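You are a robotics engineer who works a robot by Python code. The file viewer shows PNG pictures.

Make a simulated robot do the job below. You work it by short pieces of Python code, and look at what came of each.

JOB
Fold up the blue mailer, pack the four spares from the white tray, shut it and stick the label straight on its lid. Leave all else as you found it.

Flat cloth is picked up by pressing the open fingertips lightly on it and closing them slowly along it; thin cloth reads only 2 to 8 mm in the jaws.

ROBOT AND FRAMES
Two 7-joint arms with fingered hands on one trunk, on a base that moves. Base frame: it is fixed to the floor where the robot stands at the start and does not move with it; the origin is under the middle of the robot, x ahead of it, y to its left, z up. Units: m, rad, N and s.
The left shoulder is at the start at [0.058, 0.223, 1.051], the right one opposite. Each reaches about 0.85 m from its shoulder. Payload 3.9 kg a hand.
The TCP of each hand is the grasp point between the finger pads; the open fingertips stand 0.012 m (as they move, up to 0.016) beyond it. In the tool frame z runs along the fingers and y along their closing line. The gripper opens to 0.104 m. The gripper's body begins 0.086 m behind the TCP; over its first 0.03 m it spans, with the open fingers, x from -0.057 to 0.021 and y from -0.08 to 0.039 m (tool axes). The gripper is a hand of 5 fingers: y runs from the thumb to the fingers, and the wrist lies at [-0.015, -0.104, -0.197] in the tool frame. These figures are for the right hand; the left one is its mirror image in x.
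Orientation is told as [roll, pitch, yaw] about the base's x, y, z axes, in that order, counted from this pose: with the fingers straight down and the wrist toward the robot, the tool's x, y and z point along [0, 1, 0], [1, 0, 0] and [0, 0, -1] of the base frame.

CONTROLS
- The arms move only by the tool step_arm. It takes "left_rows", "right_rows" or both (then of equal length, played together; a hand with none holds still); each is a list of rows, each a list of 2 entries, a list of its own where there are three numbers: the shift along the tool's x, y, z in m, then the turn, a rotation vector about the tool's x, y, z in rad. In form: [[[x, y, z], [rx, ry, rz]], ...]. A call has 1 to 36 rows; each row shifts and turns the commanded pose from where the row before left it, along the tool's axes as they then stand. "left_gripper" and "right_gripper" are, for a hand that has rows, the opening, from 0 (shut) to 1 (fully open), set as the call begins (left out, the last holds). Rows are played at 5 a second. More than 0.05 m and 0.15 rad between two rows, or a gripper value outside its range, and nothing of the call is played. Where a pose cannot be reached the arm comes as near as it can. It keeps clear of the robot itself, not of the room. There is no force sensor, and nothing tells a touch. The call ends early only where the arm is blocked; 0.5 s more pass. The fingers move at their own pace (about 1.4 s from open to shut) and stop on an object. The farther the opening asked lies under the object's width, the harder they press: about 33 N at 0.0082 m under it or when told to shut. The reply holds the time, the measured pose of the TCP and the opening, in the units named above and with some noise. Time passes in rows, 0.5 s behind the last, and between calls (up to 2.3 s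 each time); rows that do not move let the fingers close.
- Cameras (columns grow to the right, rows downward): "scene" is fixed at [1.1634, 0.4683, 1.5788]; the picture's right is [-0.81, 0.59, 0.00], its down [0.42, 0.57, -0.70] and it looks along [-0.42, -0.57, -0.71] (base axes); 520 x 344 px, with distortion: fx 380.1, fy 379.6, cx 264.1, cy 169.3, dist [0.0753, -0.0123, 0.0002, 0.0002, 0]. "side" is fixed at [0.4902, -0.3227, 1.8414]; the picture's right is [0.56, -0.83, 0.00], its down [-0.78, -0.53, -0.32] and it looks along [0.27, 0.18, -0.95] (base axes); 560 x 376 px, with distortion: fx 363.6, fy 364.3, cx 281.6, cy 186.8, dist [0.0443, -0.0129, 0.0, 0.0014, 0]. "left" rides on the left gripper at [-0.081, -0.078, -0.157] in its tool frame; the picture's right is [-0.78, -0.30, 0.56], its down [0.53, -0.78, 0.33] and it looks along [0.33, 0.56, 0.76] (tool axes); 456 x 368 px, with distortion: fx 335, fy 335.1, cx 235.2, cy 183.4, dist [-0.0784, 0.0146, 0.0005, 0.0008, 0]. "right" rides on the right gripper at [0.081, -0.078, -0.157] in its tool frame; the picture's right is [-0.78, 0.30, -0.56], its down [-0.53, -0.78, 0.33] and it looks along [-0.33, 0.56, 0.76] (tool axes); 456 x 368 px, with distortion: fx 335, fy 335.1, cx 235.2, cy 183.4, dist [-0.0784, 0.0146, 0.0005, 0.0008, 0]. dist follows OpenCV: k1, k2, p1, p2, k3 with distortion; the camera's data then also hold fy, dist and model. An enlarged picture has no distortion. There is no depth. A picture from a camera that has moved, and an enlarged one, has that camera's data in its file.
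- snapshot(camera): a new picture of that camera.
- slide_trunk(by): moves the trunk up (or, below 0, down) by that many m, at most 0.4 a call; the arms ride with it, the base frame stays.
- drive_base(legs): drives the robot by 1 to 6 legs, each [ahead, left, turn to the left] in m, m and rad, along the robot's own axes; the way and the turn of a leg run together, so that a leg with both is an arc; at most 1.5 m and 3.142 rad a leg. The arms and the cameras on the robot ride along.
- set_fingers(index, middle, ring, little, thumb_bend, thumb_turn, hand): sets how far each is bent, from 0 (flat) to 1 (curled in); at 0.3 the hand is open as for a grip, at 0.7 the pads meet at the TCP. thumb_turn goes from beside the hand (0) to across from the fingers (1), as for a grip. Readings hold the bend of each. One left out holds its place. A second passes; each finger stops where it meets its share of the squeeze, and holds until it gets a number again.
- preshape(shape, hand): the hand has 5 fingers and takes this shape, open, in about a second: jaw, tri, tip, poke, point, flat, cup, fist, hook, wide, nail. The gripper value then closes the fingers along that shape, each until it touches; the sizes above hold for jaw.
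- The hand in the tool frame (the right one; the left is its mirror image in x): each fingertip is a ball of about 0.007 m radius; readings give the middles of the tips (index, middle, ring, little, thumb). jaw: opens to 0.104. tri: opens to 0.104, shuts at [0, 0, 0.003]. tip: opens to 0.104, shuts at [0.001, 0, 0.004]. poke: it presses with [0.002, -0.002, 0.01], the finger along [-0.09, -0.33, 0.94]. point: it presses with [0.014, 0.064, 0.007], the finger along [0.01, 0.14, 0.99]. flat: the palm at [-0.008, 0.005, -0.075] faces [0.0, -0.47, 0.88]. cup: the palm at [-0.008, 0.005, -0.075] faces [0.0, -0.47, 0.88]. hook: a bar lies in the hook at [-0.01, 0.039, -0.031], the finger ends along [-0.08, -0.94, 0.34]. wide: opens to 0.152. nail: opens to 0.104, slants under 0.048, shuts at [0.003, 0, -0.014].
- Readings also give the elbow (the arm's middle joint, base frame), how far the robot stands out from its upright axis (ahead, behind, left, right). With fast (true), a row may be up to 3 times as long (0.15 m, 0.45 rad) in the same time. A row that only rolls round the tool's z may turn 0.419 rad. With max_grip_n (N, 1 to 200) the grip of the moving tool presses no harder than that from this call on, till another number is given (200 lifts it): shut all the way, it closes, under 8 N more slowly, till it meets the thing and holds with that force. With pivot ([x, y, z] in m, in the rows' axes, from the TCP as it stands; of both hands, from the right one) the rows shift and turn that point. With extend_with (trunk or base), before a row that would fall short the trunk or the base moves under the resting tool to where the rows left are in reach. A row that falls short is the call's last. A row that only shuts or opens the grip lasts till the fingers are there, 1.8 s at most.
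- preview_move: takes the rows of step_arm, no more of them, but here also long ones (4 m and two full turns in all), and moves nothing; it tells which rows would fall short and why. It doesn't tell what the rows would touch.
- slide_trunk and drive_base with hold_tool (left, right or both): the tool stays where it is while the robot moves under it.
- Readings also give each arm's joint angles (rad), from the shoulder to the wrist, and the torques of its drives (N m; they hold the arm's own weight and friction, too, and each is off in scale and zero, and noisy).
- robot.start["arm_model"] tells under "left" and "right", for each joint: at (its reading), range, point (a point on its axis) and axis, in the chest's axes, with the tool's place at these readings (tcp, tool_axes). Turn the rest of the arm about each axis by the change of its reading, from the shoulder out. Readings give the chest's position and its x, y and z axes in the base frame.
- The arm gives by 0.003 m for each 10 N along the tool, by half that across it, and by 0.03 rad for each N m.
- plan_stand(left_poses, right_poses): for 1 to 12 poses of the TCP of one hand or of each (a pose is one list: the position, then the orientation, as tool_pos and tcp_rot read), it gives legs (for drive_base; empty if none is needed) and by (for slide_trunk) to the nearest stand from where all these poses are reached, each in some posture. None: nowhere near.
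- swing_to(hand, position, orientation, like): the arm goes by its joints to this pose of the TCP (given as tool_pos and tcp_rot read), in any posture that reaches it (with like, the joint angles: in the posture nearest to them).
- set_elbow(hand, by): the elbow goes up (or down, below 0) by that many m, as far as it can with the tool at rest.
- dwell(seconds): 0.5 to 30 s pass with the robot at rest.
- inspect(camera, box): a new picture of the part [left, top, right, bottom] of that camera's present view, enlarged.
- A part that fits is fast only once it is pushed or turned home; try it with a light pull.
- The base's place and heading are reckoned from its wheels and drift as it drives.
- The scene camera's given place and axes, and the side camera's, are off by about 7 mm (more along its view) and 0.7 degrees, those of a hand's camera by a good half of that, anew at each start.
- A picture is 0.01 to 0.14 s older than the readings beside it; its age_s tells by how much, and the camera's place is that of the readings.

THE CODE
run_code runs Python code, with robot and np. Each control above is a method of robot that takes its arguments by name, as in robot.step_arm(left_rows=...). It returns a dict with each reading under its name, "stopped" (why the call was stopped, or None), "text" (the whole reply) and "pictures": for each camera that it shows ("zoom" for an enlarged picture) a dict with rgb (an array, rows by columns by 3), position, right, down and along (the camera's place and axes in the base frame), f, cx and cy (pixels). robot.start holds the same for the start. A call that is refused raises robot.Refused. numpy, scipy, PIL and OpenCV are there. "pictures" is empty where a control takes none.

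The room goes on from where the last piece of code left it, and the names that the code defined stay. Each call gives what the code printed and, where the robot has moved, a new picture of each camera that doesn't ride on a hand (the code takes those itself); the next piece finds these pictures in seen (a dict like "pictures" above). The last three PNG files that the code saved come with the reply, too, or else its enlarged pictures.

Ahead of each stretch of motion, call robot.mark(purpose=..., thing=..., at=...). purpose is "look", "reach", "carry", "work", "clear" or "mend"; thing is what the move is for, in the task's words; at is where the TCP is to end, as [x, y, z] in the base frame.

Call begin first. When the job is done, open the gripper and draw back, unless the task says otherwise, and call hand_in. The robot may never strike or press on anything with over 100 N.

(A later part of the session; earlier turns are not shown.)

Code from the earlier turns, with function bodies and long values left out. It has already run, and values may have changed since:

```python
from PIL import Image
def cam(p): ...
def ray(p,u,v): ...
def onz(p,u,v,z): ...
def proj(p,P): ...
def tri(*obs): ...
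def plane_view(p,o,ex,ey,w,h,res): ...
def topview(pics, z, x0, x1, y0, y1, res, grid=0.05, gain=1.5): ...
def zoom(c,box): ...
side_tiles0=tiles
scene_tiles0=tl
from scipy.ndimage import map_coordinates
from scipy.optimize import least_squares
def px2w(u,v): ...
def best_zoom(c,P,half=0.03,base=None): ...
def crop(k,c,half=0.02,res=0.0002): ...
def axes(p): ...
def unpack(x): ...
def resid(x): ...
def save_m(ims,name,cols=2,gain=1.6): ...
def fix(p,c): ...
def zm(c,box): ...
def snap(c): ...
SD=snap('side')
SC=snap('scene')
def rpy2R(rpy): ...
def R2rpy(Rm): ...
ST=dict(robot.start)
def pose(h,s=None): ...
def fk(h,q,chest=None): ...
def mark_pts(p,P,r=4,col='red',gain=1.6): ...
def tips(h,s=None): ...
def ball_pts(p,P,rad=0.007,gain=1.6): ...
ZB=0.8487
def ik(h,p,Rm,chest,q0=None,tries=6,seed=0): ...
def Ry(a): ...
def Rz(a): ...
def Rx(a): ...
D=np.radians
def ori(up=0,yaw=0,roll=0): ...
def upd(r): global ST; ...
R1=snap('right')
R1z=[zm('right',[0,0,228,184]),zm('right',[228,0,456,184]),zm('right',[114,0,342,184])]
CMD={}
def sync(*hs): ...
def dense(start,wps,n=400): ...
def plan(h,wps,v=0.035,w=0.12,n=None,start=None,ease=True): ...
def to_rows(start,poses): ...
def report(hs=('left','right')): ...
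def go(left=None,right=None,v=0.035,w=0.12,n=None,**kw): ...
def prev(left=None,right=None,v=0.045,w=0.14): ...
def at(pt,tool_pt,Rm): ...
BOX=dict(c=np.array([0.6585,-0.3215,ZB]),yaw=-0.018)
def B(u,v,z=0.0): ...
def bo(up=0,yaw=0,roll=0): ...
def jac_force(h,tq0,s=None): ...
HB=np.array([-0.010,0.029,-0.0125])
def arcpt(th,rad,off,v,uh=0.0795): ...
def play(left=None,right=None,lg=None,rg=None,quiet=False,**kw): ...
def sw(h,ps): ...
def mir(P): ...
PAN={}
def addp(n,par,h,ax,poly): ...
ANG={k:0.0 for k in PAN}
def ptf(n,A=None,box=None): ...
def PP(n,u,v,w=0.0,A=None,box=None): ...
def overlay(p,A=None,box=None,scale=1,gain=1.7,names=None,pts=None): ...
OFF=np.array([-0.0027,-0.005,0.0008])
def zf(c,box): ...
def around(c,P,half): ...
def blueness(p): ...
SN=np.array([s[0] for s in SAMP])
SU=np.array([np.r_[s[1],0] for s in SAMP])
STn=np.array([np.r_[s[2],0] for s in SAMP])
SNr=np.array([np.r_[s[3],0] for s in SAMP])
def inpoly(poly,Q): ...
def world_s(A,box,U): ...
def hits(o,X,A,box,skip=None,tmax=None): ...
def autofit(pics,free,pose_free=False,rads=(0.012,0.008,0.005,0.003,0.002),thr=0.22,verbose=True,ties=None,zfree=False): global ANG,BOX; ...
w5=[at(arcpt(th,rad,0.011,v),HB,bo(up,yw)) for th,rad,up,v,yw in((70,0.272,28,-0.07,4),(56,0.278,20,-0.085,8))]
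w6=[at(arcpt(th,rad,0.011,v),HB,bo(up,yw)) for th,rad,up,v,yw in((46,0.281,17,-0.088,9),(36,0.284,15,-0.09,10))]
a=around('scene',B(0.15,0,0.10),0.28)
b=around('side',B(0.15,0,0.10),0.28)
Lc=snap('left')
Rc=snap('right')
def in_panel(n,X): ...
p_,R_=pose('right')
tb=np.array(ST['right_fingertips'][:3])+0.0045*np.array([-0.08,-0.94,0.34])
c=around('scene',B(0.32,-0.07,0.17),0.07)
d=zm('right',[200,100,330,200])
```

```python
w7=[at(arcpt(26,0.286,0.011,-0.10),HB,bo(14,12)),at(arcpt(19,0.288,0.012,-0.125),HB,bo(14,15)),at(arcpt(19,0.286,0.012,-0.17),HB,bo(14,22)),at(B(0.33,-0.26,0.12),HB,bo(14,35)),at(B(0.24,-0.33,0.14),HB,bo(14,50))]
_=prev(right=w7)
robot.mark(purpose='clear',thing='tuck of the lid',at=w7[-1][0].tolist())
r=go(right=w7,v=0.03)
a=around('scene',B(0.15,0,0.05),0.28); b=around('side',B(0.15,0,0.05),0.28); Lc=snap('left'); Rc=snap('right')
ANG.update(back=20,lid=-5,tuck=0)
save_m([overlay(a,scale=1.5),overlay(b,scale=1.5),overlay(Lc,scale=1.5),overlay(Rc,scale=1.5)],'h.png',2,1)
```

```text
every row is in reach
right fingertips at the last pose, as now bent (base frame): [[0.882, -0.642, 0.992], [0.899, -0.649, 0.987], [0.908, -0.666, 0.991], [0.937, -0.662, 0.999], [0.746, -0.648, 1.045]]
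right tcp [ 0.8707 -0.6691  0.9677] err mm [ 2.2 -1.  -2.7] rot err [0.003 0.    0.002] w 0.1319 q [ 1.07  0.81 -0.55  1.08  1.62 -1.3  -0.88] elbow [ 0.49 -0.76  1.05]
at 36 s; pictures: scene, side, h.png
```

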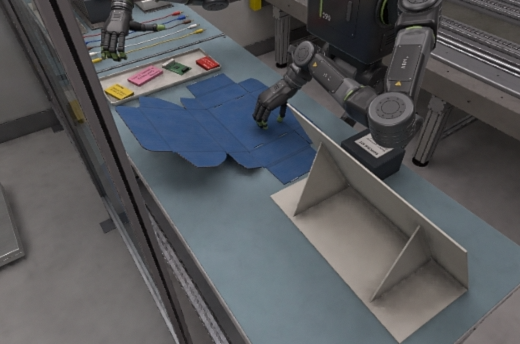

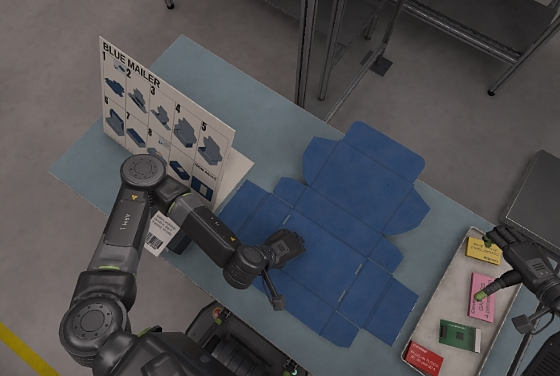

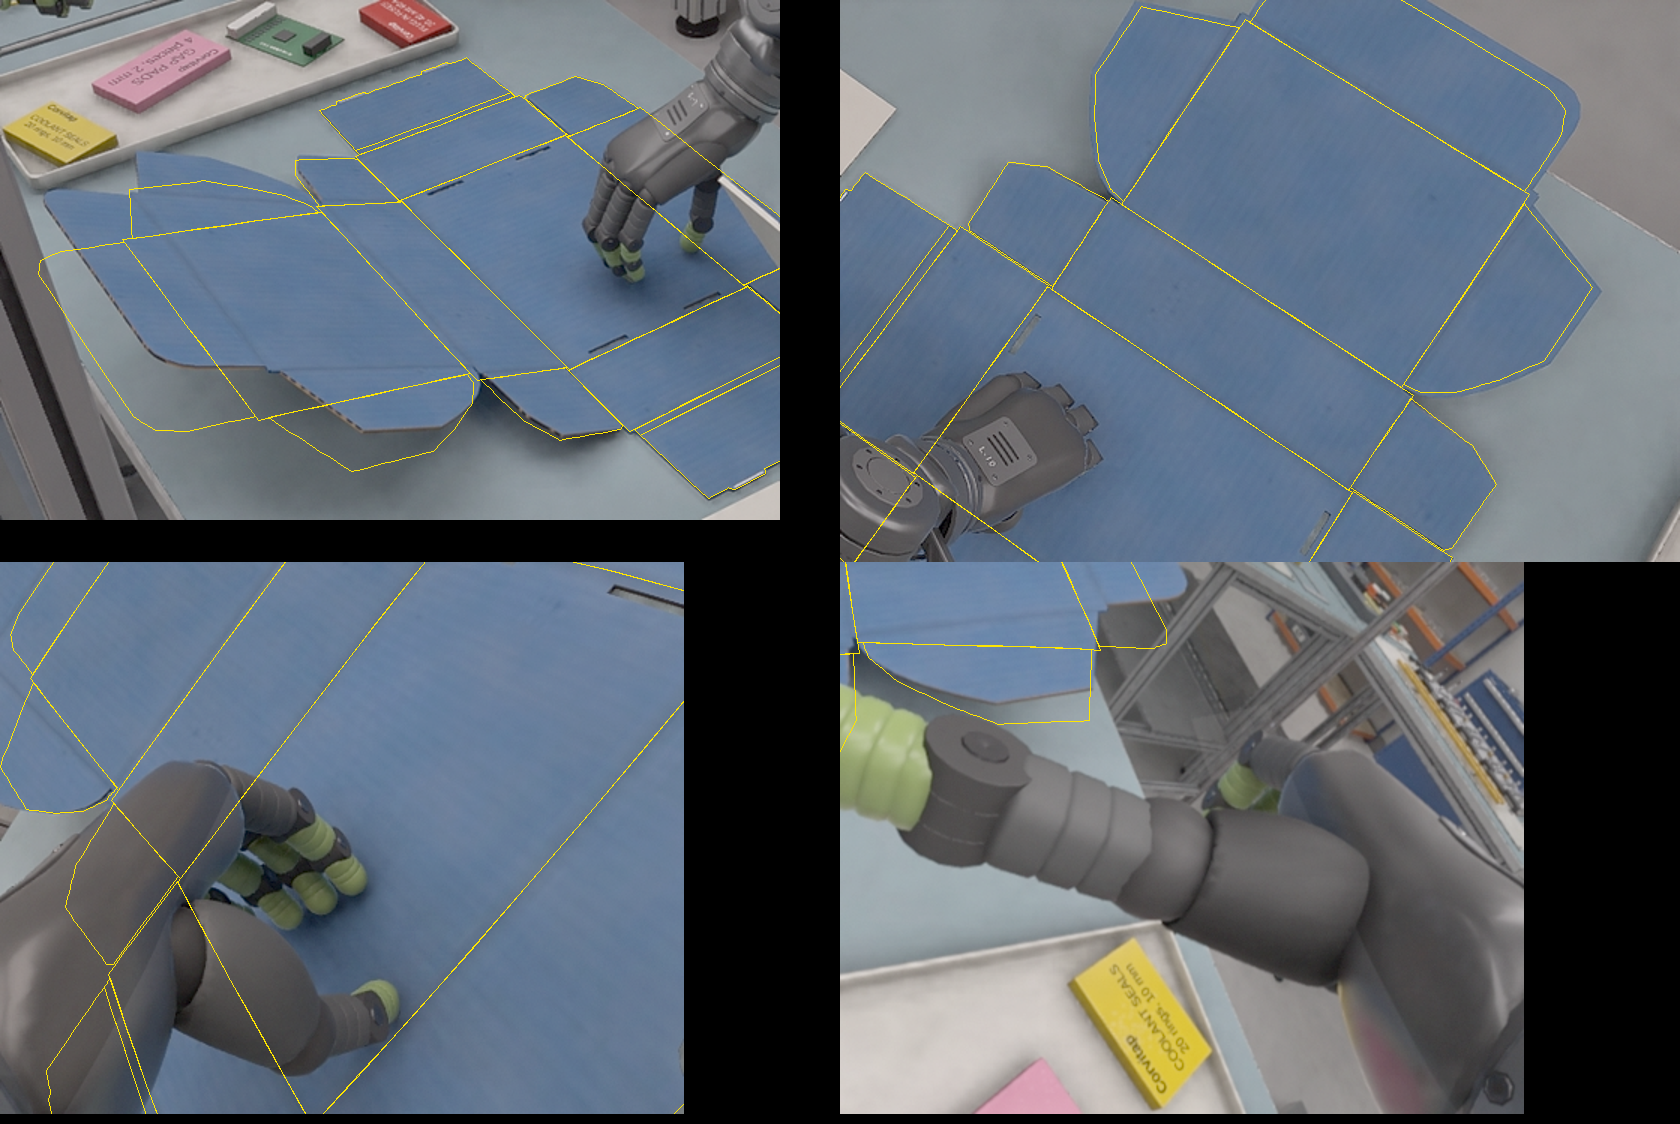

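```python
TH=0.002
def world_s(A,box,U,eye=None):
    X=np.zeros_like(U)
    for n in PAN:
        Rm,t=ptf(n,A,box); m=SN==n; X[m]=t+U[m]@Rm.T
        if eye is not None and (eye-t)@Rm[:,2]<0: X[m]-=TH*Rm[:,2]
    return X
def autofit(pics,free,pose_free=False,rads=(0.012,0.008,0.005,0.003,0.002),thr=0.22,verbose=True,zfree=False):
    BL=[blueness(p) for p in pics]
    def mk(x):
        A=dict(ANG); A.update(zip(free,x[:len(free)])); box=dict(BOX)
        if pose_free: box['c']=BOX['c']+[x[-4]*1e-3,x[-3]*1e-3,x[-1]*1e-3*zfree]; box['yaw']=BOX['yaw']+D(x[-2])
        return A,box
    x=np.r_[[ANG[k] for k in free],np.zeros(4 if pose_free else 0)]; xi=x.copy()
    for rad in rads:
        A,box=mk(x); M=[]; X0=world_s(A,box,SU); Xo0=world_s(A,box,SU+SNr*0.0035); dT=world_s(A,box,SU+STn*0.002)-X0
        for p,bl in zip(pics,BL):
            X=world_s(A,box,SU,p['position']); off=X-X0
            c=(X-p['position'])@axes(p).T; ok=(c[:,2]>0.04)&(np.hypot(c[:,0],c[:,1])<1.0*c[:,2])
            uv=proj(p,X); tt=proj(p,X+dT)-uv; oo=proj(p,Xo0+off)-uv; nr=np.c_[tt[:,1],-tt[:,0]]; nr/=np.linalg.norm(nr,axis=1)[:,None]+1e-9
            sg=(nr*oo).sum(1); nr*=np.sign(sg)[:,None]; mpp=np.abs(c[:,2])/p['f']
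            ok&=(uv[:,0]>3)&(uv[:,0]<bl.shape[1]-4)&(uv[:,1]>3)&(uv[:,1]<bl.shape[0]-4)&(abs(sg)*mpp>0.0005)
            ok&=~hits(p['position'],X0,A,box,SN,0.003); ok&=~hits(p['position'],Xo0,A,box,SN,-0.004)
            idx=[];tg=[]
            for i in np.where(ok)[0]:
                Rr=max(2.5,rad/mpp[i]); s=np.arange(-Rr-3,Rr+3.01,0.5)
                pr=map_coordinates(bl,[uv[i,1]+s*nr[i,1],uv[i,0]+s*nr[i,0]],order=1,mode='nearest')
                k=[j for j in range(6,len(s)-7) if pr[j]>=thr>pr[j+1] and pr[j-6:j-2].mean()>thr+0.02]
                if not k: continue
                j=min(k,key=lambda j:abs(s[j]))
                g=-np.diff(pr[j-4:j+6]); g=np.maximum(g,0)**2; s0=(g*(s[j-4:j+5]+.25)).sum()/g.sum()
                idx.append(i); tg.append(uv[i]+s0*nr[i])
            M.append((p,np.array(idx,int),np.array(tg).reshape(-1,2),nr[idx],mpp[idx],off[idx]))
        def f(x_):
            A,box=mk(x_); X=world_s(A,box,SU)
            return np.concatenate([((proj(p,X[i]+off)-tg)*nr).sum(1)*mpp*1000 for p,i,tg,nr,mpp,off in M if len(i)]+[(x_-xi)*0.03])
        s_=least_squares(f,x,loss='soft_l1' if rad>0.006 else 'cauchy',f_scale=max(0.6,rad*150)); x=s_.x
    A,box=mk(x); ANG.update(A); BOX.update(box)
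    if verbose:
        cnt={k:int(sum((SN[m[1]]==k).sum() for m in M)) for k in free}
        print('fit',{k:(round(float(ANG[k]),1),cnt[k]) for k in free},'box',BOX['c'].round(4),round(BOX['yaw'],4),'n',[len(m[1]) for m in M],'med mm',np.median(abs(s_.fun)).round(2))
ANG.update(back=22,lid=3,tuck=0)
autofit([a,b],['back','lid','tuck','dL','dR','beL','beR'])
save_m([overlay(a,scale=1.5),overlay(b,scale=1.5),overlay(Lc,scale=1.5),overlay(Rc,scale=1.5)],'h.png',2,1)
```

```text
fit {'back': (26.0, 0), 'lid': (0.1, 4), 'tuck': (2.5, 60), 'dL': (-0.2, 39), 'dR': (-0.3, 48), 'beL': (-0.4, 30), 'beR': (-0.7, 30)} box [ 0.6585 -0.3215  0.8495] -0.018 n [175, 109] med mm 0.36
at 36 s; pictures: h.png
```

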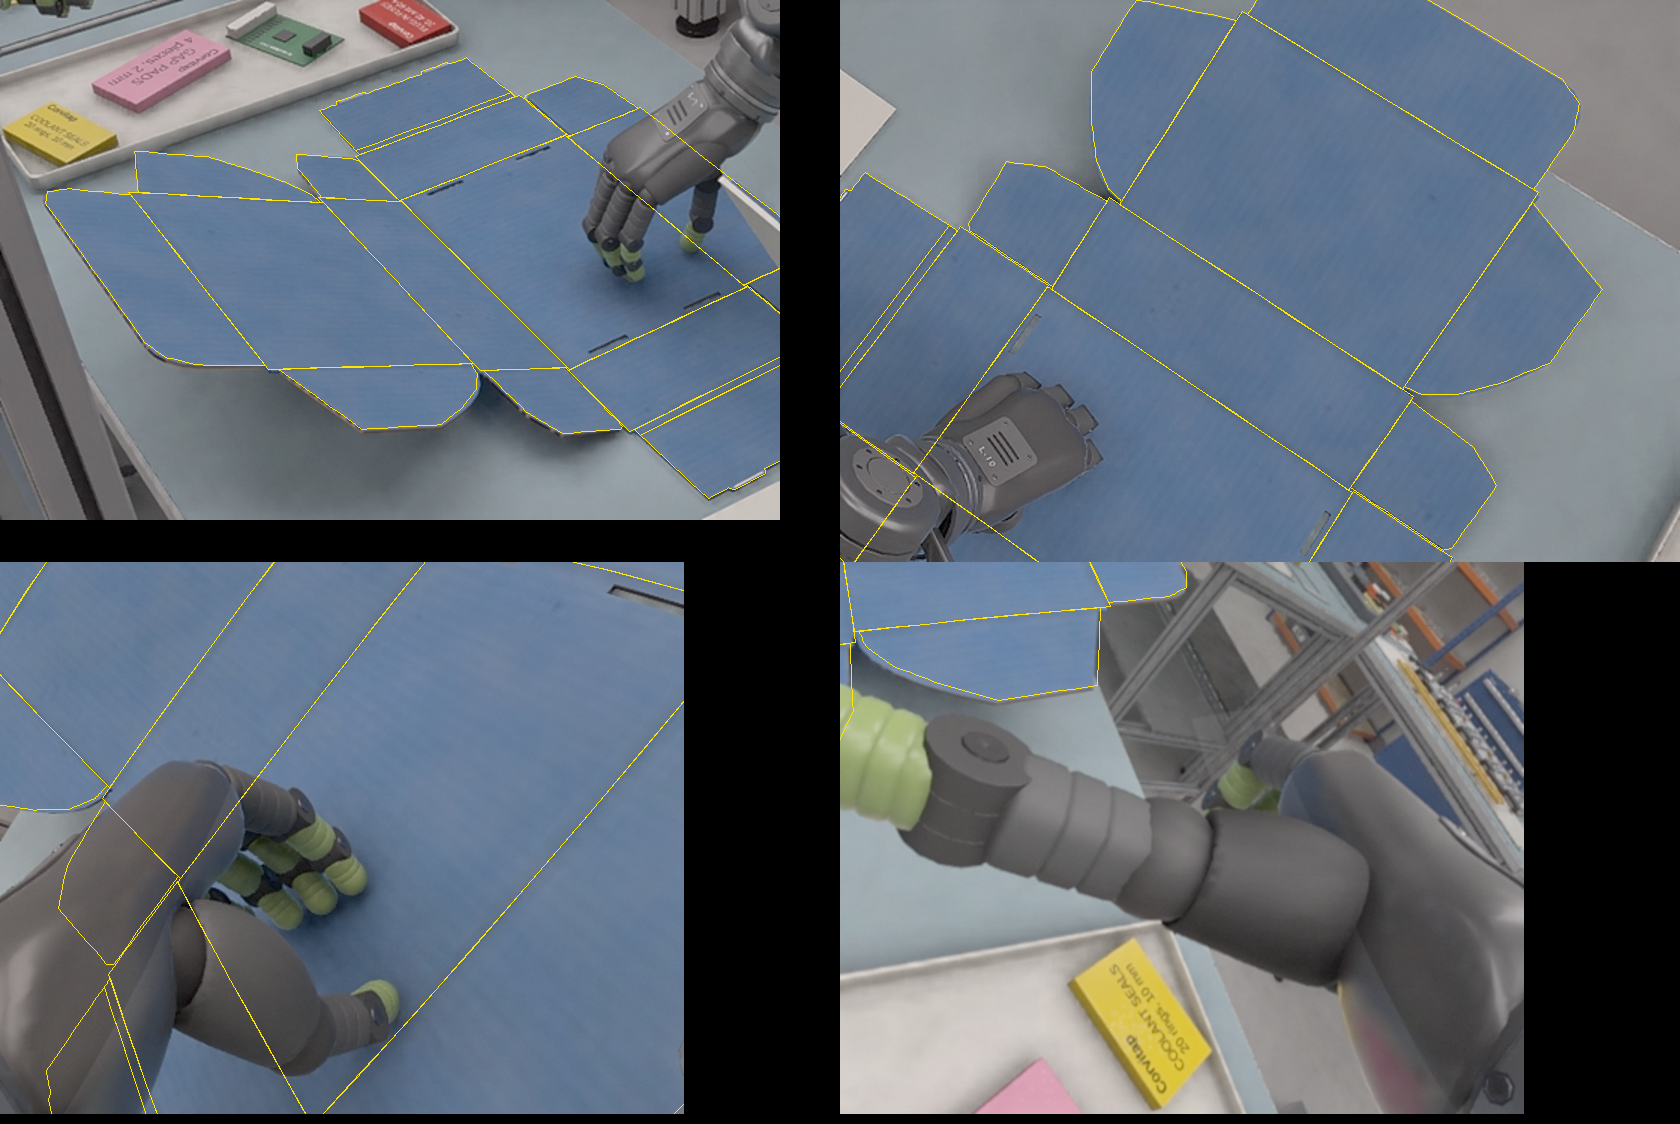

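```python
for k in('dL','dR','beL','beR'): ANG[k]=0.0
robot.mark(purpose='reach',thing='back wall of the blue mailer',at=B(0.2,-0.2,0.03).tolist())
r=upd(robot.set_fingers(hand='right',index=0.0,middle=0.0,ring=0.0,little=0.0))
print(r['right_bend'],r['right_fingertips'])
r=upd(robot.snapshot(camera='right')); print(r.get('right_bend'),r.get('right_fingertips'))
Rc=snap('right')
c=around('scene',pose('right')[0]+[0,0,0.05],0.13); d=around('side',pose('right')[0]+[0,0,0.05],0.13)
save_m([mark_pts(c,tips('right')),mark_pts(d,tips('right')),mark_pts(Rc,tips('right'))],'h.png',3,1)
```

```text
[0.29, 0.22, 0.25, 0.15, 0.0, 0.02] [[0.009, 0.0662, -0.0125], [-0.011, 0.0744, -0.0071], [-0.0297, 0.0682, -0.0123], [-0.0526, 0.0666, -0.0264], [0.107, -0.0463, -0.0903]]
None None
at 37 s; pictures: scene, side, h.png
```

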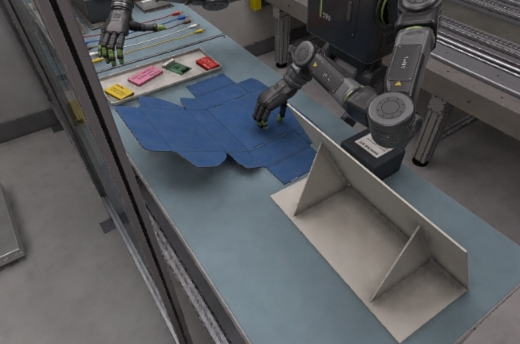

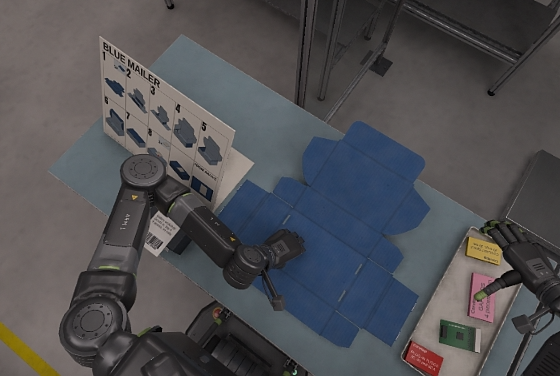

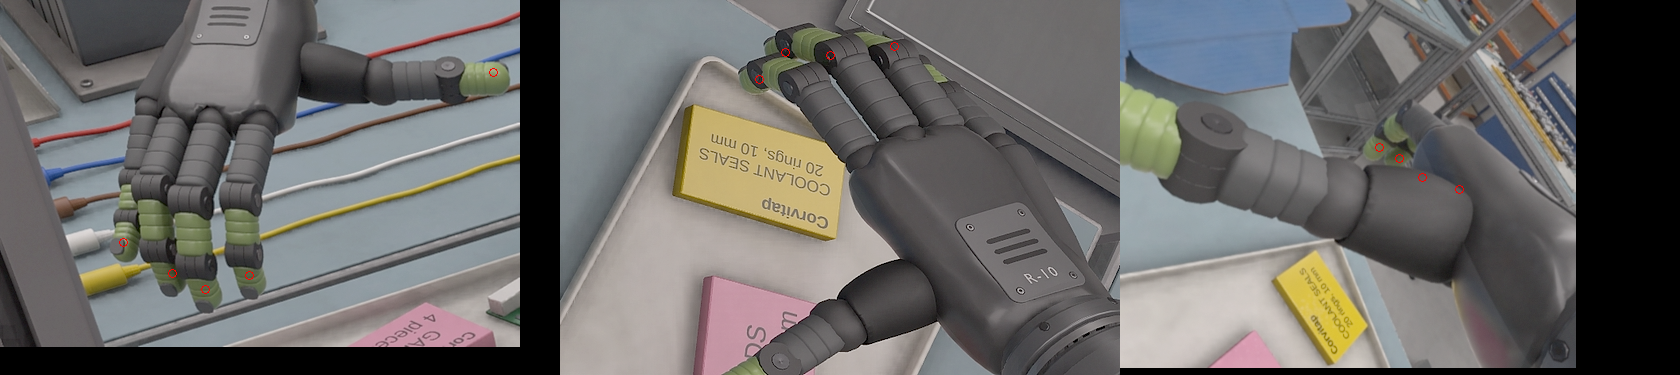

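```python
IT=np.array([0.012,0.100,-0.027])
wr=[at(B(0.205,-0.225,0.05),IT,bo(14,84))]
_=prev(right=wr)
robot.mark(purpose='reach',thing='back wall of the blue mailer',at=wr[-1][0].tolist())
r=go(right=wr,v=0.03)
print(r['right_bend'],r['right_fingertips']); print(tips('right').round(3))
c=around('scene',pose('right')[0]+[0,0,0.03],0.16); d=around('side',pose('right')[0]+[0,0,0.03],0.16); Rc=snap('right')
save_m([overlay(c,pts=tips('right'),scale=1.5),overlay(d,pts=tips('right'),scale=1.5),overlay(Rc,pts=tips('right'),scale=1.5)],'h.png',2,1)
```

```text
right hand would fall short: row 5, 6 (row 5: the arm is stretched; short by 0.005 m and 0.017 rad; the last pose is in reach with the trunk moved by -0.15 m; with extend_with the robot looks for a place from which the rows are in reach)
right fingertips at the last pose, as now bent (base frame): [[0.86, -0.579, 0.875], [0.881, -0.573, 0.872], [0.899, -0.582, 0.875], [0.921, -0.59, 0.888], [0.747, -0.694, 0.924]]
right tcp [ 0.8613 -0.6457  0.8626] err mm [ 1.1 -4.3 13.5] rot err [-0.001  0.001 -0.075] w 0.1686 q [ 1.37  0.44 -0.64  0.06  1.6  -1.62 -1.86] elbow [ 0.59 -0.66  1.1 ]
[0.0, 0.01, 0.0, 0.0, 0.0, 0.02] [[0.0121, 0.0953, -0.0251], [-0.0111, 0.1049, -0.0191], [-0.0317, 0.0979, -0.0243], [-0.055, 0.0757, -0.037], [0.107, -0.0463, -0.0903]]
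[[ 0.866 -0.559  0.91 ]
 [ 0.891 -0.553  0.906]
 [ 0.91  -0.564  0.91 ]
 [ 0.928 -0.593  0.917]
 [ 0.743 -0.69   0.939]]
at 39 s; pictures: scene, side, h.png
```

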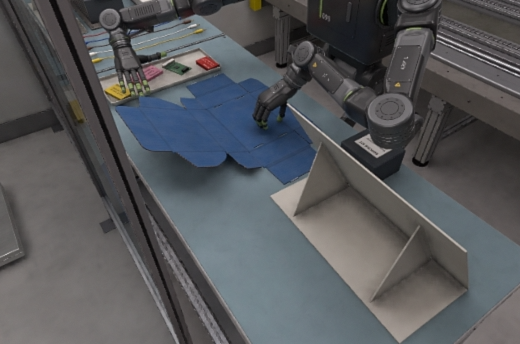

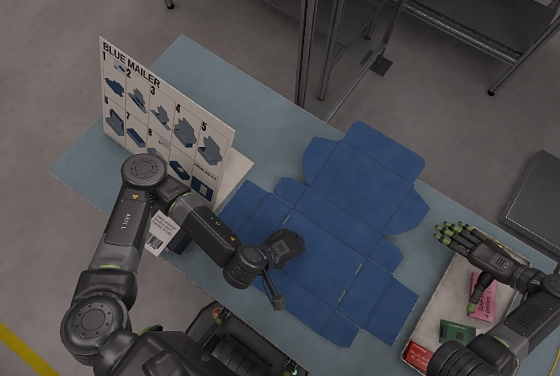

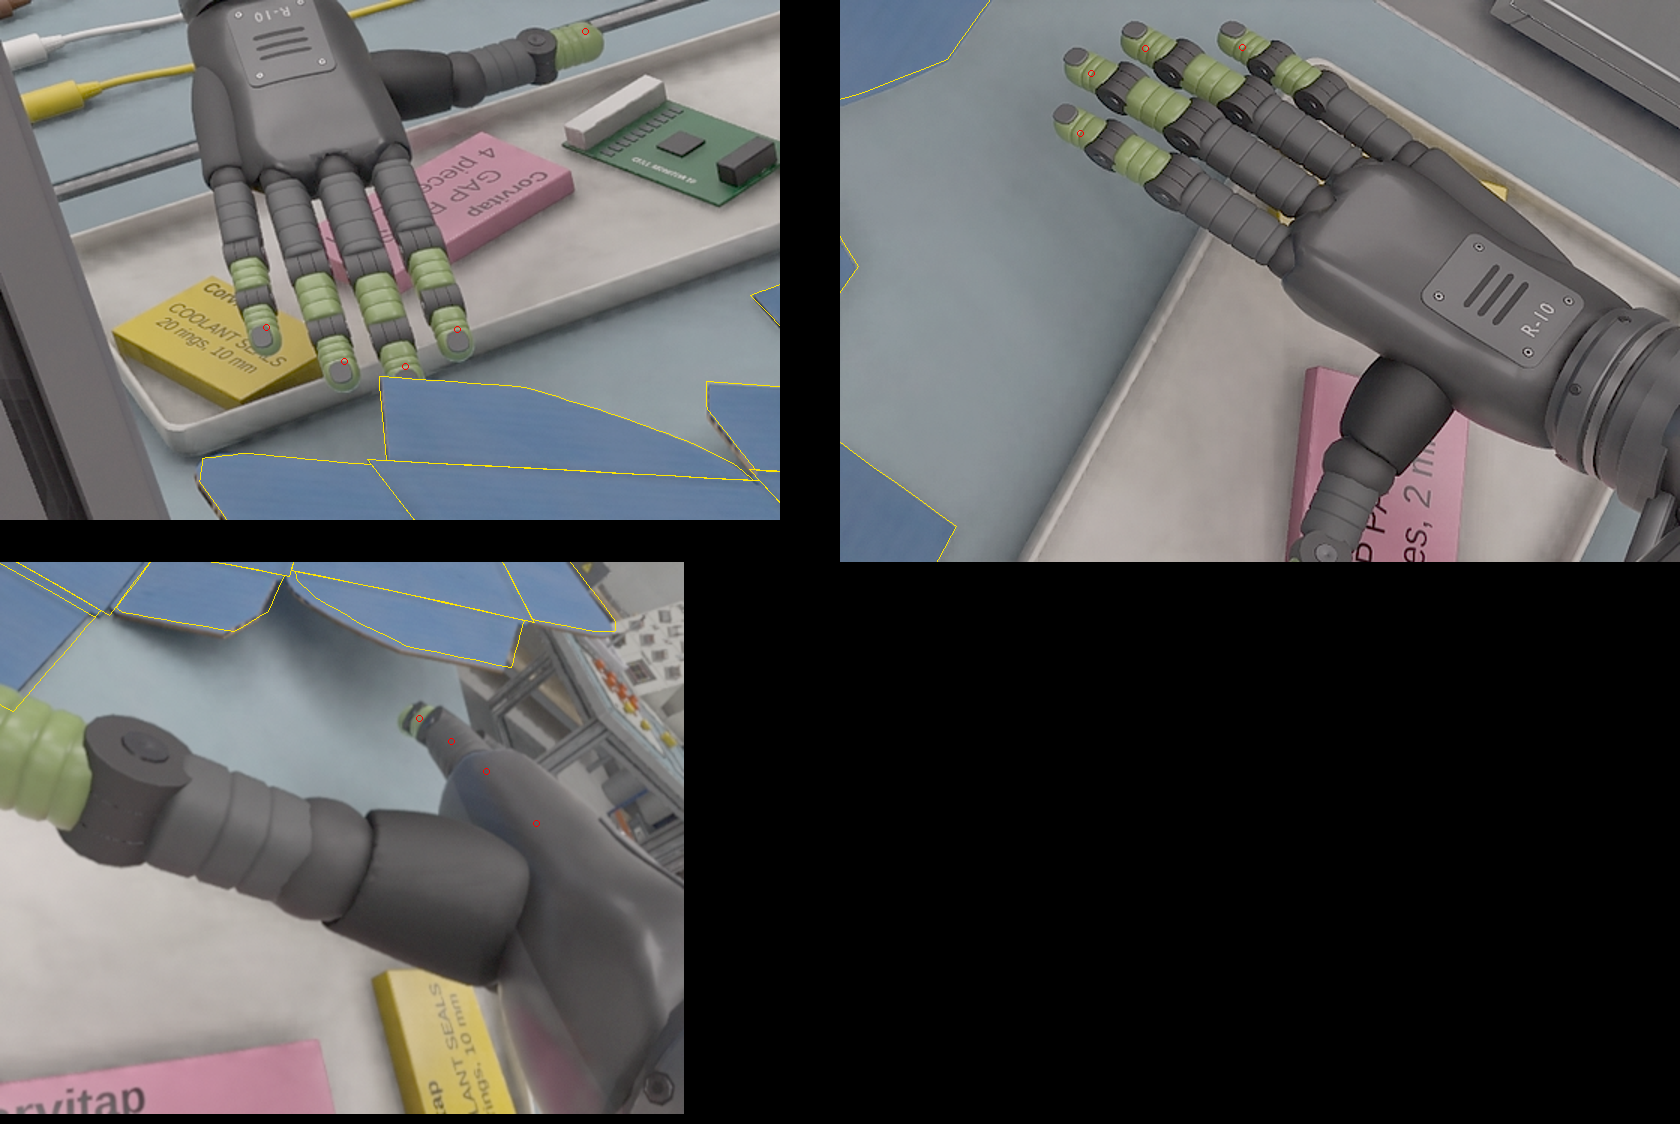

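```python
print([k for k in r.keys()][-8:])
sync('right'); p_,R_=pose('right')
J={'iM':((392,150),(455,258)),'iP':((425,238),(332,190)),'iD':((441,297),(270,150)),'iT':((457,343),(232,124)),'mM':((336,160),(478,205)),'mP':((365,258),(348,138)),'mD':((390,327),(280,98)),'tB':((385,80),(575,375)),'tM':((465,78),(510,465)),'tI':((540,55),(482,550)),'rP':((305,262),(400,103)),'rT':((340,373),(300,40)),'lP':((243,250),(470,98)),'lT':((263,338),(395,37))}
for k,(s1,s2) in J.items():
    X,e=tri((c,s1[0]/1.5,s1[1]/1.5),(d,s2[0]/1.5,s2[1]/1.5)); print(k,((X-p_)@R_).round(4),e)
def play(left=None,right=None,lg=None,rg=None,quiet=False,**kw):
    seqs={h:list(s) for h,s in(('left',left),('right',right)) if s is not None}
    N=max(len(s) for s in seqs.values())
    for h in seqs: seqs[h]+= [seqs[h][-1] if seqs[h] else CMD[h]]*(N-len(seqs[h]))
    for i in range(0,N,36):
        a={h+'_rows':to_rows(CMD[h],s[i:i+36]) for h,s in seqs.items()}
        if i==0:
            if lg is not None: a['left_gripper']=lg
            if rg is not None: a['right_gripper']=rg
        r=upd(robot.step_arm(**a,**kw))
        extra=[l for l in r['text'].split('\n') if any(w in l for w in('reach','short','block','back'))]
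        if extra: print('NOTE',extra)
        r['bad']=bool(r.get('stopped')) or bool(extra)
        if r['bad']:
            report(seqs); sync(*seqs); return r
        for h,s in seqs.items(): CMD[h]=s[i:i+36][-1]
    if not quiet: report(seqs)
    return r
def ok(**kw):
    t=prev(**kw)['text']; return 'every row is in reach' in t
def prev(left=None,right=None,v=0.045,w=0.14):
    W={h:x for h,x in(('left',left),('right',right)) if x is not None}
    N=max(len(plan(h,x,v,w)) for h,x in W.items())
    S={h:plan(h,x,v,w,N) for h,x in W.items()}
    if N>36:
        idx=np.unique(np.round(np.linspace(0,N-1,36)).astype(int)); S={h:[s[i] for i in idx] for h,s in S.items()}
    r=robot.preview_move(**{h+'_rows':to_rows(CMD[h],s) for h,s in S.items()}); print('preview(%d):'%N,[l for l in r['text'].split('\n') if 'fingertips at' not in l]); return r
```

```text
["right joints allow a turn about the tool's z of", 'trunk travel left (down, up)', 'robot x, y, heading', 'stands out', 'chest position', 'chest axes', 'pictures', 'bad']
iM [ 0.0114  0.0321 -0.0807] [0.0004, 0.0004]
iP [ 0.0131  0.0678 -0.0535] [0.0012, 0.0012]
iD [ 0.0115  0.0867 -0.0354] [0.0013, 0.0013]
iT [ 0.0104  0.0984 -0.021 ] [0.0002, 0.0002]
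mM [-0.0096  0.0385 -0.0827] [0.0008, 0.0008]
mP [-0.0092  0.0741 -0.0518] [0.0035, 0.0035]
mD [-0.0096  0.0942 -0.0304] [0.0024, 0.0024]
tB [ 0.0183 -0.0174 -0.0966] [0.0023, 0.0023]
tM [ 0.0522 -0.0268 -0.0869] [0.0002, 0.0002]
tI [ 0.0839 -0.0363 -0.0881] [0.0015, 0.0015]
rP [-0.0317  0.0698 -0.0548] [0.0026, 0.0026]
rT [-0.0345  0.1001 -0.0208] [0.0001, 0.0001]
lP [-0.0516  0.0535 -0.0597] [0.0029, 0.0029]
lT [-0.0572  0.0793 -0.0344] [0.0001, 0.0001]
at 39 s; pictures: none, as the robot has not moved
```

```python
S_t=[fix(t,'side') for t in side_tiles0]; C_t=[fix(t,'scene') for t in scene_tiles0]
A1=topview(S_t,ZB,0.55,1.0,-0.82,-0.60,0.0004,grid=0.05,gain=1.3); A2=topview(C_t,ZB,0.55,1.0,-0.82,-0.60,0.0004,gain=1.3)
def shifted(p,d):
    q=dict(p); q['position']=p['position']+d; return q
A3=topview([shifted(x,-OFF) for x in [R1]+R1z],ZB,0.55,1.0,-0.82,-0.60,0.0004,gain=1.1)
M=Image.new('RGB',(A1.width*3,A1.height)); [M.paste(x,(i*A1.width,0)) for i,x in enumerate((A1,A2,A3))]; M.save('top.png'); print(A1.size)
```

```text
(549, 1124)
at 39 s; pictures: top.png
```

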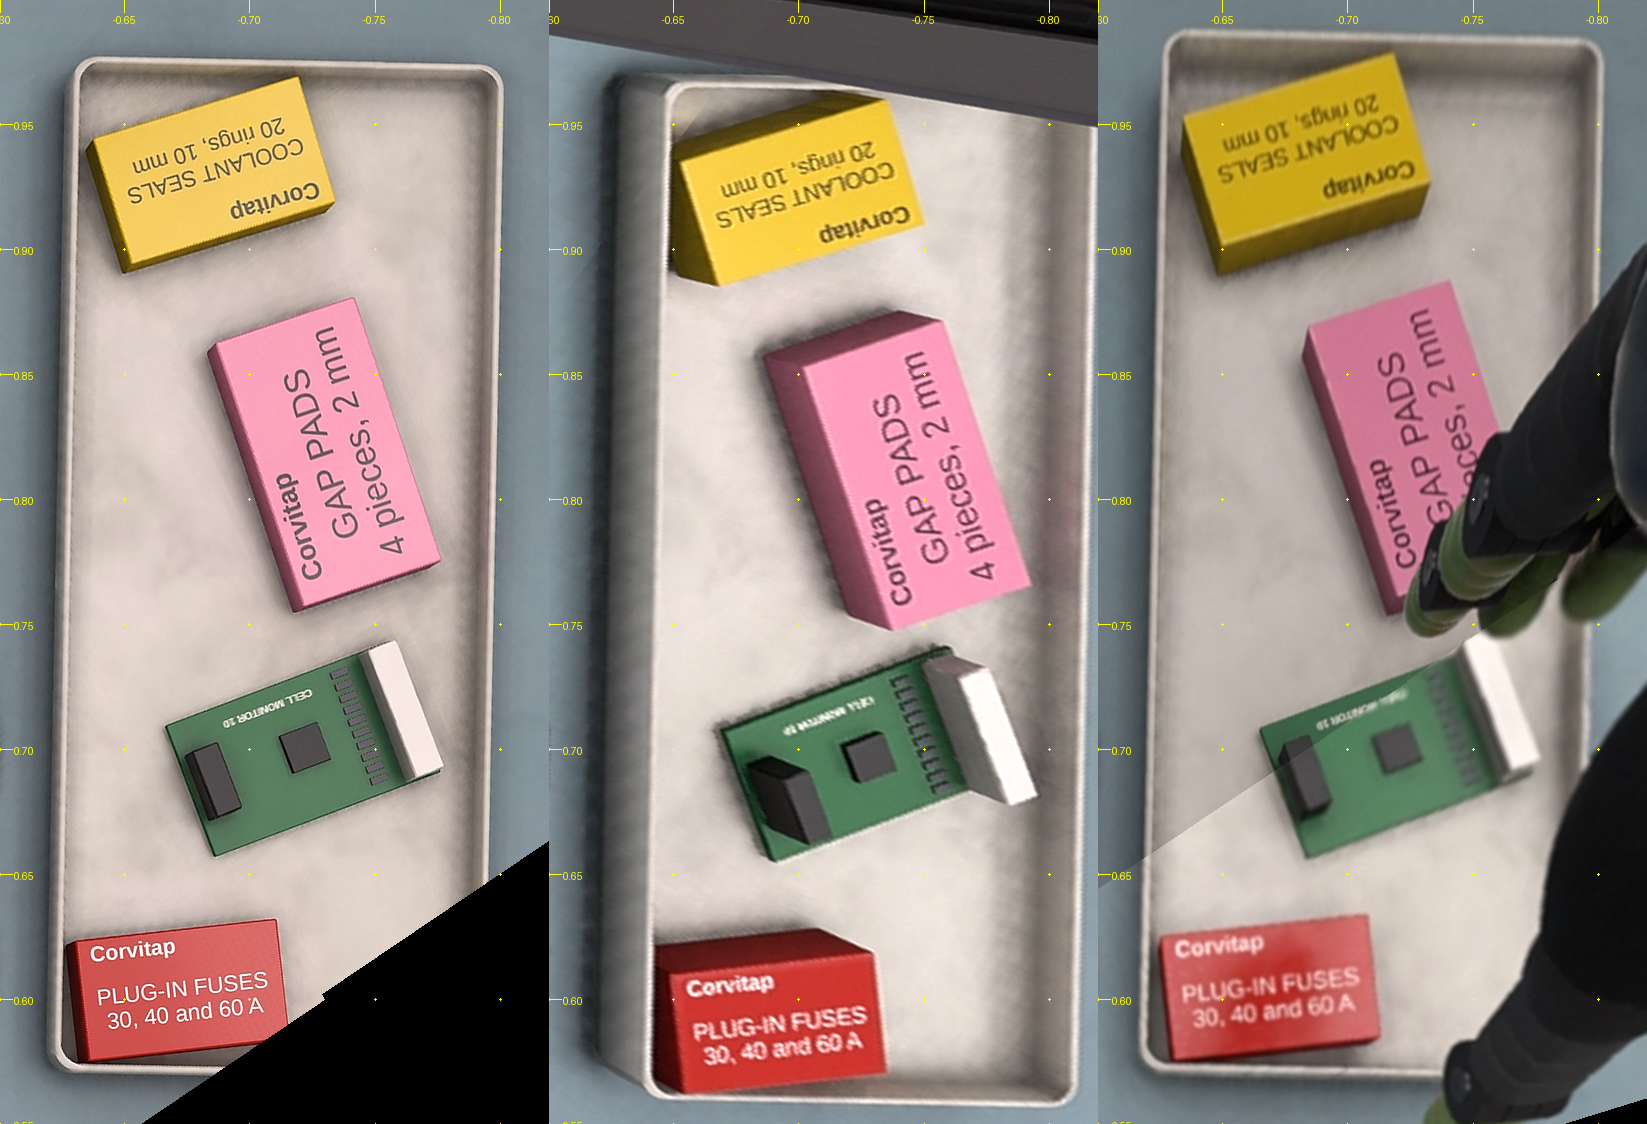

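```python
def tri_top(a_,b_):
    P1=np.array([1.0-a_[1]*0.0004,-0.60-a_[0]*0.0004,ZB]); P2=np.array([1.0-b_[1]*0.0004,-0.60-(b_[0]-549)*0.0004,ZB])
    A=np.zeros((3,3));bb=np.zeros(3)
    for o,P in((SD['position'],P1),(SC['position'],P2)):
        d=(P-o)/np.linalg.norm(P-o); Mx=np.eye(3)-np.outer(d,d); A+=Mx; bb+=Mx@o
    return np.linalg.solve(A,bb)
SP={'yellow':[((95,139),(680,162)),((299,77),(886,100)),((335,201),(924,224)),((132,263),(719,286))],
'pink':[((216,344),(803,368)),((353,297),(943,321)),((440,561),(1031,585)),((302,607),(893,631))],
'pcb':[((166,725),(720,728)),((215,856),(773,861)),((367,651),(960,673)),((394,641),(987,667)),((443,766),(1036,796)),((416,777),(1010,805)),((220,743),(805,764))],
'red':[((75,941),(668,973)),((276,919),(872,952)),((88,1061),(685,1094))],
'rim':[((84,63),(672,87)),((60,1064),(651,1091))]}
SPW={k:np.array([tri_top(*x) for x in v]) for k,v in SP.items()}
for k,v in SPW.items(): print(k,v.round(4).tolist())
```

```text
yellow [[0.939, -0.6342, 0.8604], [0.9634, -0.7148, 0.8606], [0.9146, -0.7291, 0.8608], [0.8901, -0.649, 0.8606]]
pink [[0.858, -0.682, 0.8607], [0.8765, -0.7361, 0.8611], [0.7725, -0.7707, 0.8609], [0.7544, -0.7163, 0.861]]
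pcb [[0.7097, -0.6659, 0.8502], [0.6573, -0.6852, 0.8513], [0.7375, -0.7424, 0.8608], [0.7407, -0.7522, 0.8616], [0.6908, -0.7709, 0.8623], [0.6868, -0.7607, 0.862], [0.701, -0.6845, 0.8593]]
red [[0.6217, -0.6256, 0.8629], [0.6303, -0.7047, 0.8634], [0.5746, -0.6308, 0.8636]]
rim [[0.9687, -0.6297, 0.8612], [0.5738, -0.6206, 0.8614]]
at 39 s; pictures: none, as the robot has not moved
```

```python
IT=np.array([0.012,0.099,-0.0215])
wa=[at(B(0.142,-0.222,0.02),IT,bo(17,84)),at(B(0.137,-0.195,0.0135),IT,bo(17,85)),at(B(0.136,-0.15,0.015),IT,bo(19,87)),at(B(0.135,-0.108,0.019),IT,bo(21,89))]
wb=[at(arcpt(th,0.061,0.008,-0.102),IT,bo(up,yw)) for th,up,yw in((40,25,91),(55,29,94),(70,32,96),(85,33,96),(95,33,96))]
wc=[at(arcpt(th,0.061,0.008,-0.102),IT,bo(up,yw)) for th,up,yw in((108,31,95),(118,29,94),(127,27,93))]
print([round(sw('right',w_),3) for w_ in wa+wb+wc])
if ok(right=wa+wb+wc,v=0.02):
    robot.mark(purpose='reach',thing='back wall of the blue mailer',at=wa[-1][0].tolist())
    r=go(right=wa,v=0.022)
    c=around('scene',B(0.14,-0.1,0.04),0.2); d=around('side',B(0.14,-0.1,0.04),0.2); Rc=snap('right')
    save_m([overlay(c,pts=tips('right'),scale=1.5),overlay(d,pts=tips('right'),scale=1.5),overlay(Rc,pts=tips('right'),scale=1.5)],'h.png',2,1)
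```

```text
[np.float64(0.599), np.float64(0.59), np.float64(0.584), np.float64(0.581), np.float64(0.587), np.float64(0.593), np.float64(0.591), np.float64(0.578), np.float64(0.568), np.float64(0.548), np.float64(0.532), np.float64(0.518)]
preview(17): ['every row is in reach']
right tcp [ 0.8012 -0.5142  0.8159] err mm [0.7 2.8 3. ] rot err [ 0.003 -0.001 -0.007] w 0.1681 q [ 0.85  0.52 -0.52  0.96  1.72 -1.5  -1.5 ] elbow [ 0.5  -0.69  0.97]
at 42 s; pictures: scene, side, h.png
```

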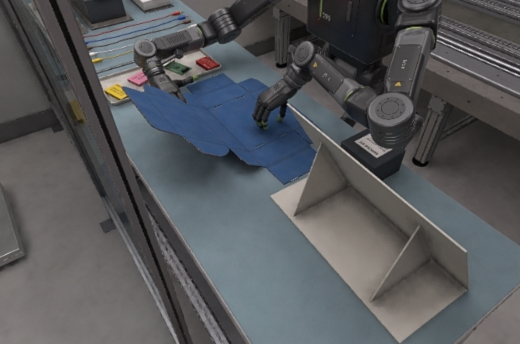

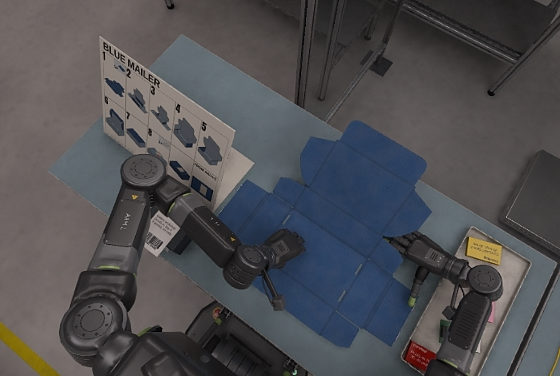

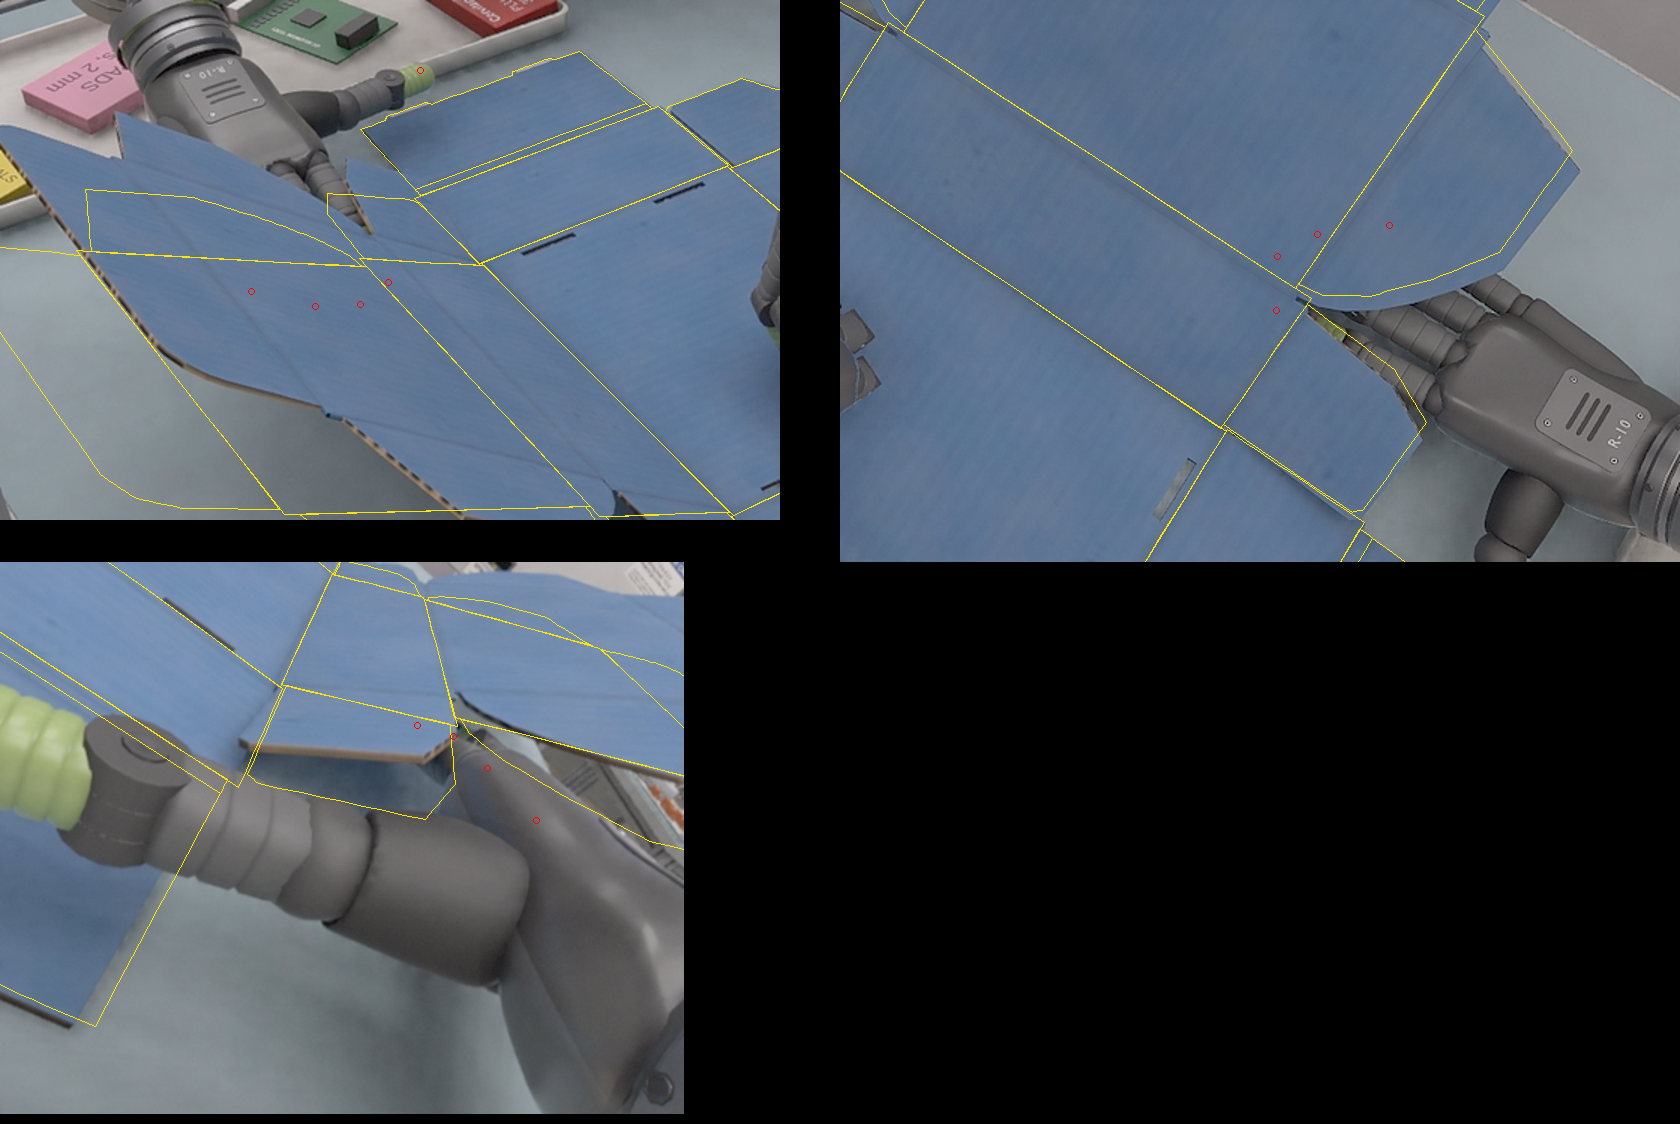

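```python
wb=[at(arcpt(th,0.058,0.008,-0.102),IT,bo(up,yw)) for th,up,yw in((40,25,91),(55,29,94),(70,32,96),(85,33,96),(98,33,96))]
robot.mark(purpose='work',thing='fold up the back wall',at=wb[-1][0].tolist())
r=go(right=wb,v=0.014); report(['left'])
def look(P,half=0.25,hands=('left','right')):
    return [around('scene',P,half),around('side',P,half)]+[snap(h) for h in hands]
def show(ps,name='h.png',scale=1.5,pts=True,**kw):
    save_m([overlay(p,scale=scale,pts=np.r_[tips('left'),tips('right')] if pts else None,**kw) for p in ps],name,2,1)
ANG.update(back=98,lid=0,tuck=0)
V=look(B(0.06,0,0.12),0.28); autofit(V,['back','lid','tuck','beR','dR']); show(V)
```

```text
right tcp [ 0.7545 -0.4927  0.8423] err mm [0.4 2.2 7.2] rot err [ 0.014  0.009 -0.014] w 0.1673 q [ 0.74  0.54 -0.44  1.06  1.92 -1.59 -1.54] elbow [ 0.48 -0.7   0.96]
left tcp [ 0.6125 -0.2676  0.8651] err mm [-2.  -1.9  4.4] rot err [-0.008 -0.001  0.001] w 0.0355 q [ 1.22  0.62 -1.58  2.35  0.54 -1.48  1.38] elbow [0.55 0.08 1.05]
fit {'back': (93.7, 3), 'lid': (4.7, 0), 'tuck': (14.3, 3), 'beR': (5.3, 10), 'dR': (-8.6, 20)} box [ 0.6585 -0.3215  0.8495] -0.018 n [25, 27, 0, 12] med mm 0.67
at 45 s; pictures: scene, side, h.png
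```

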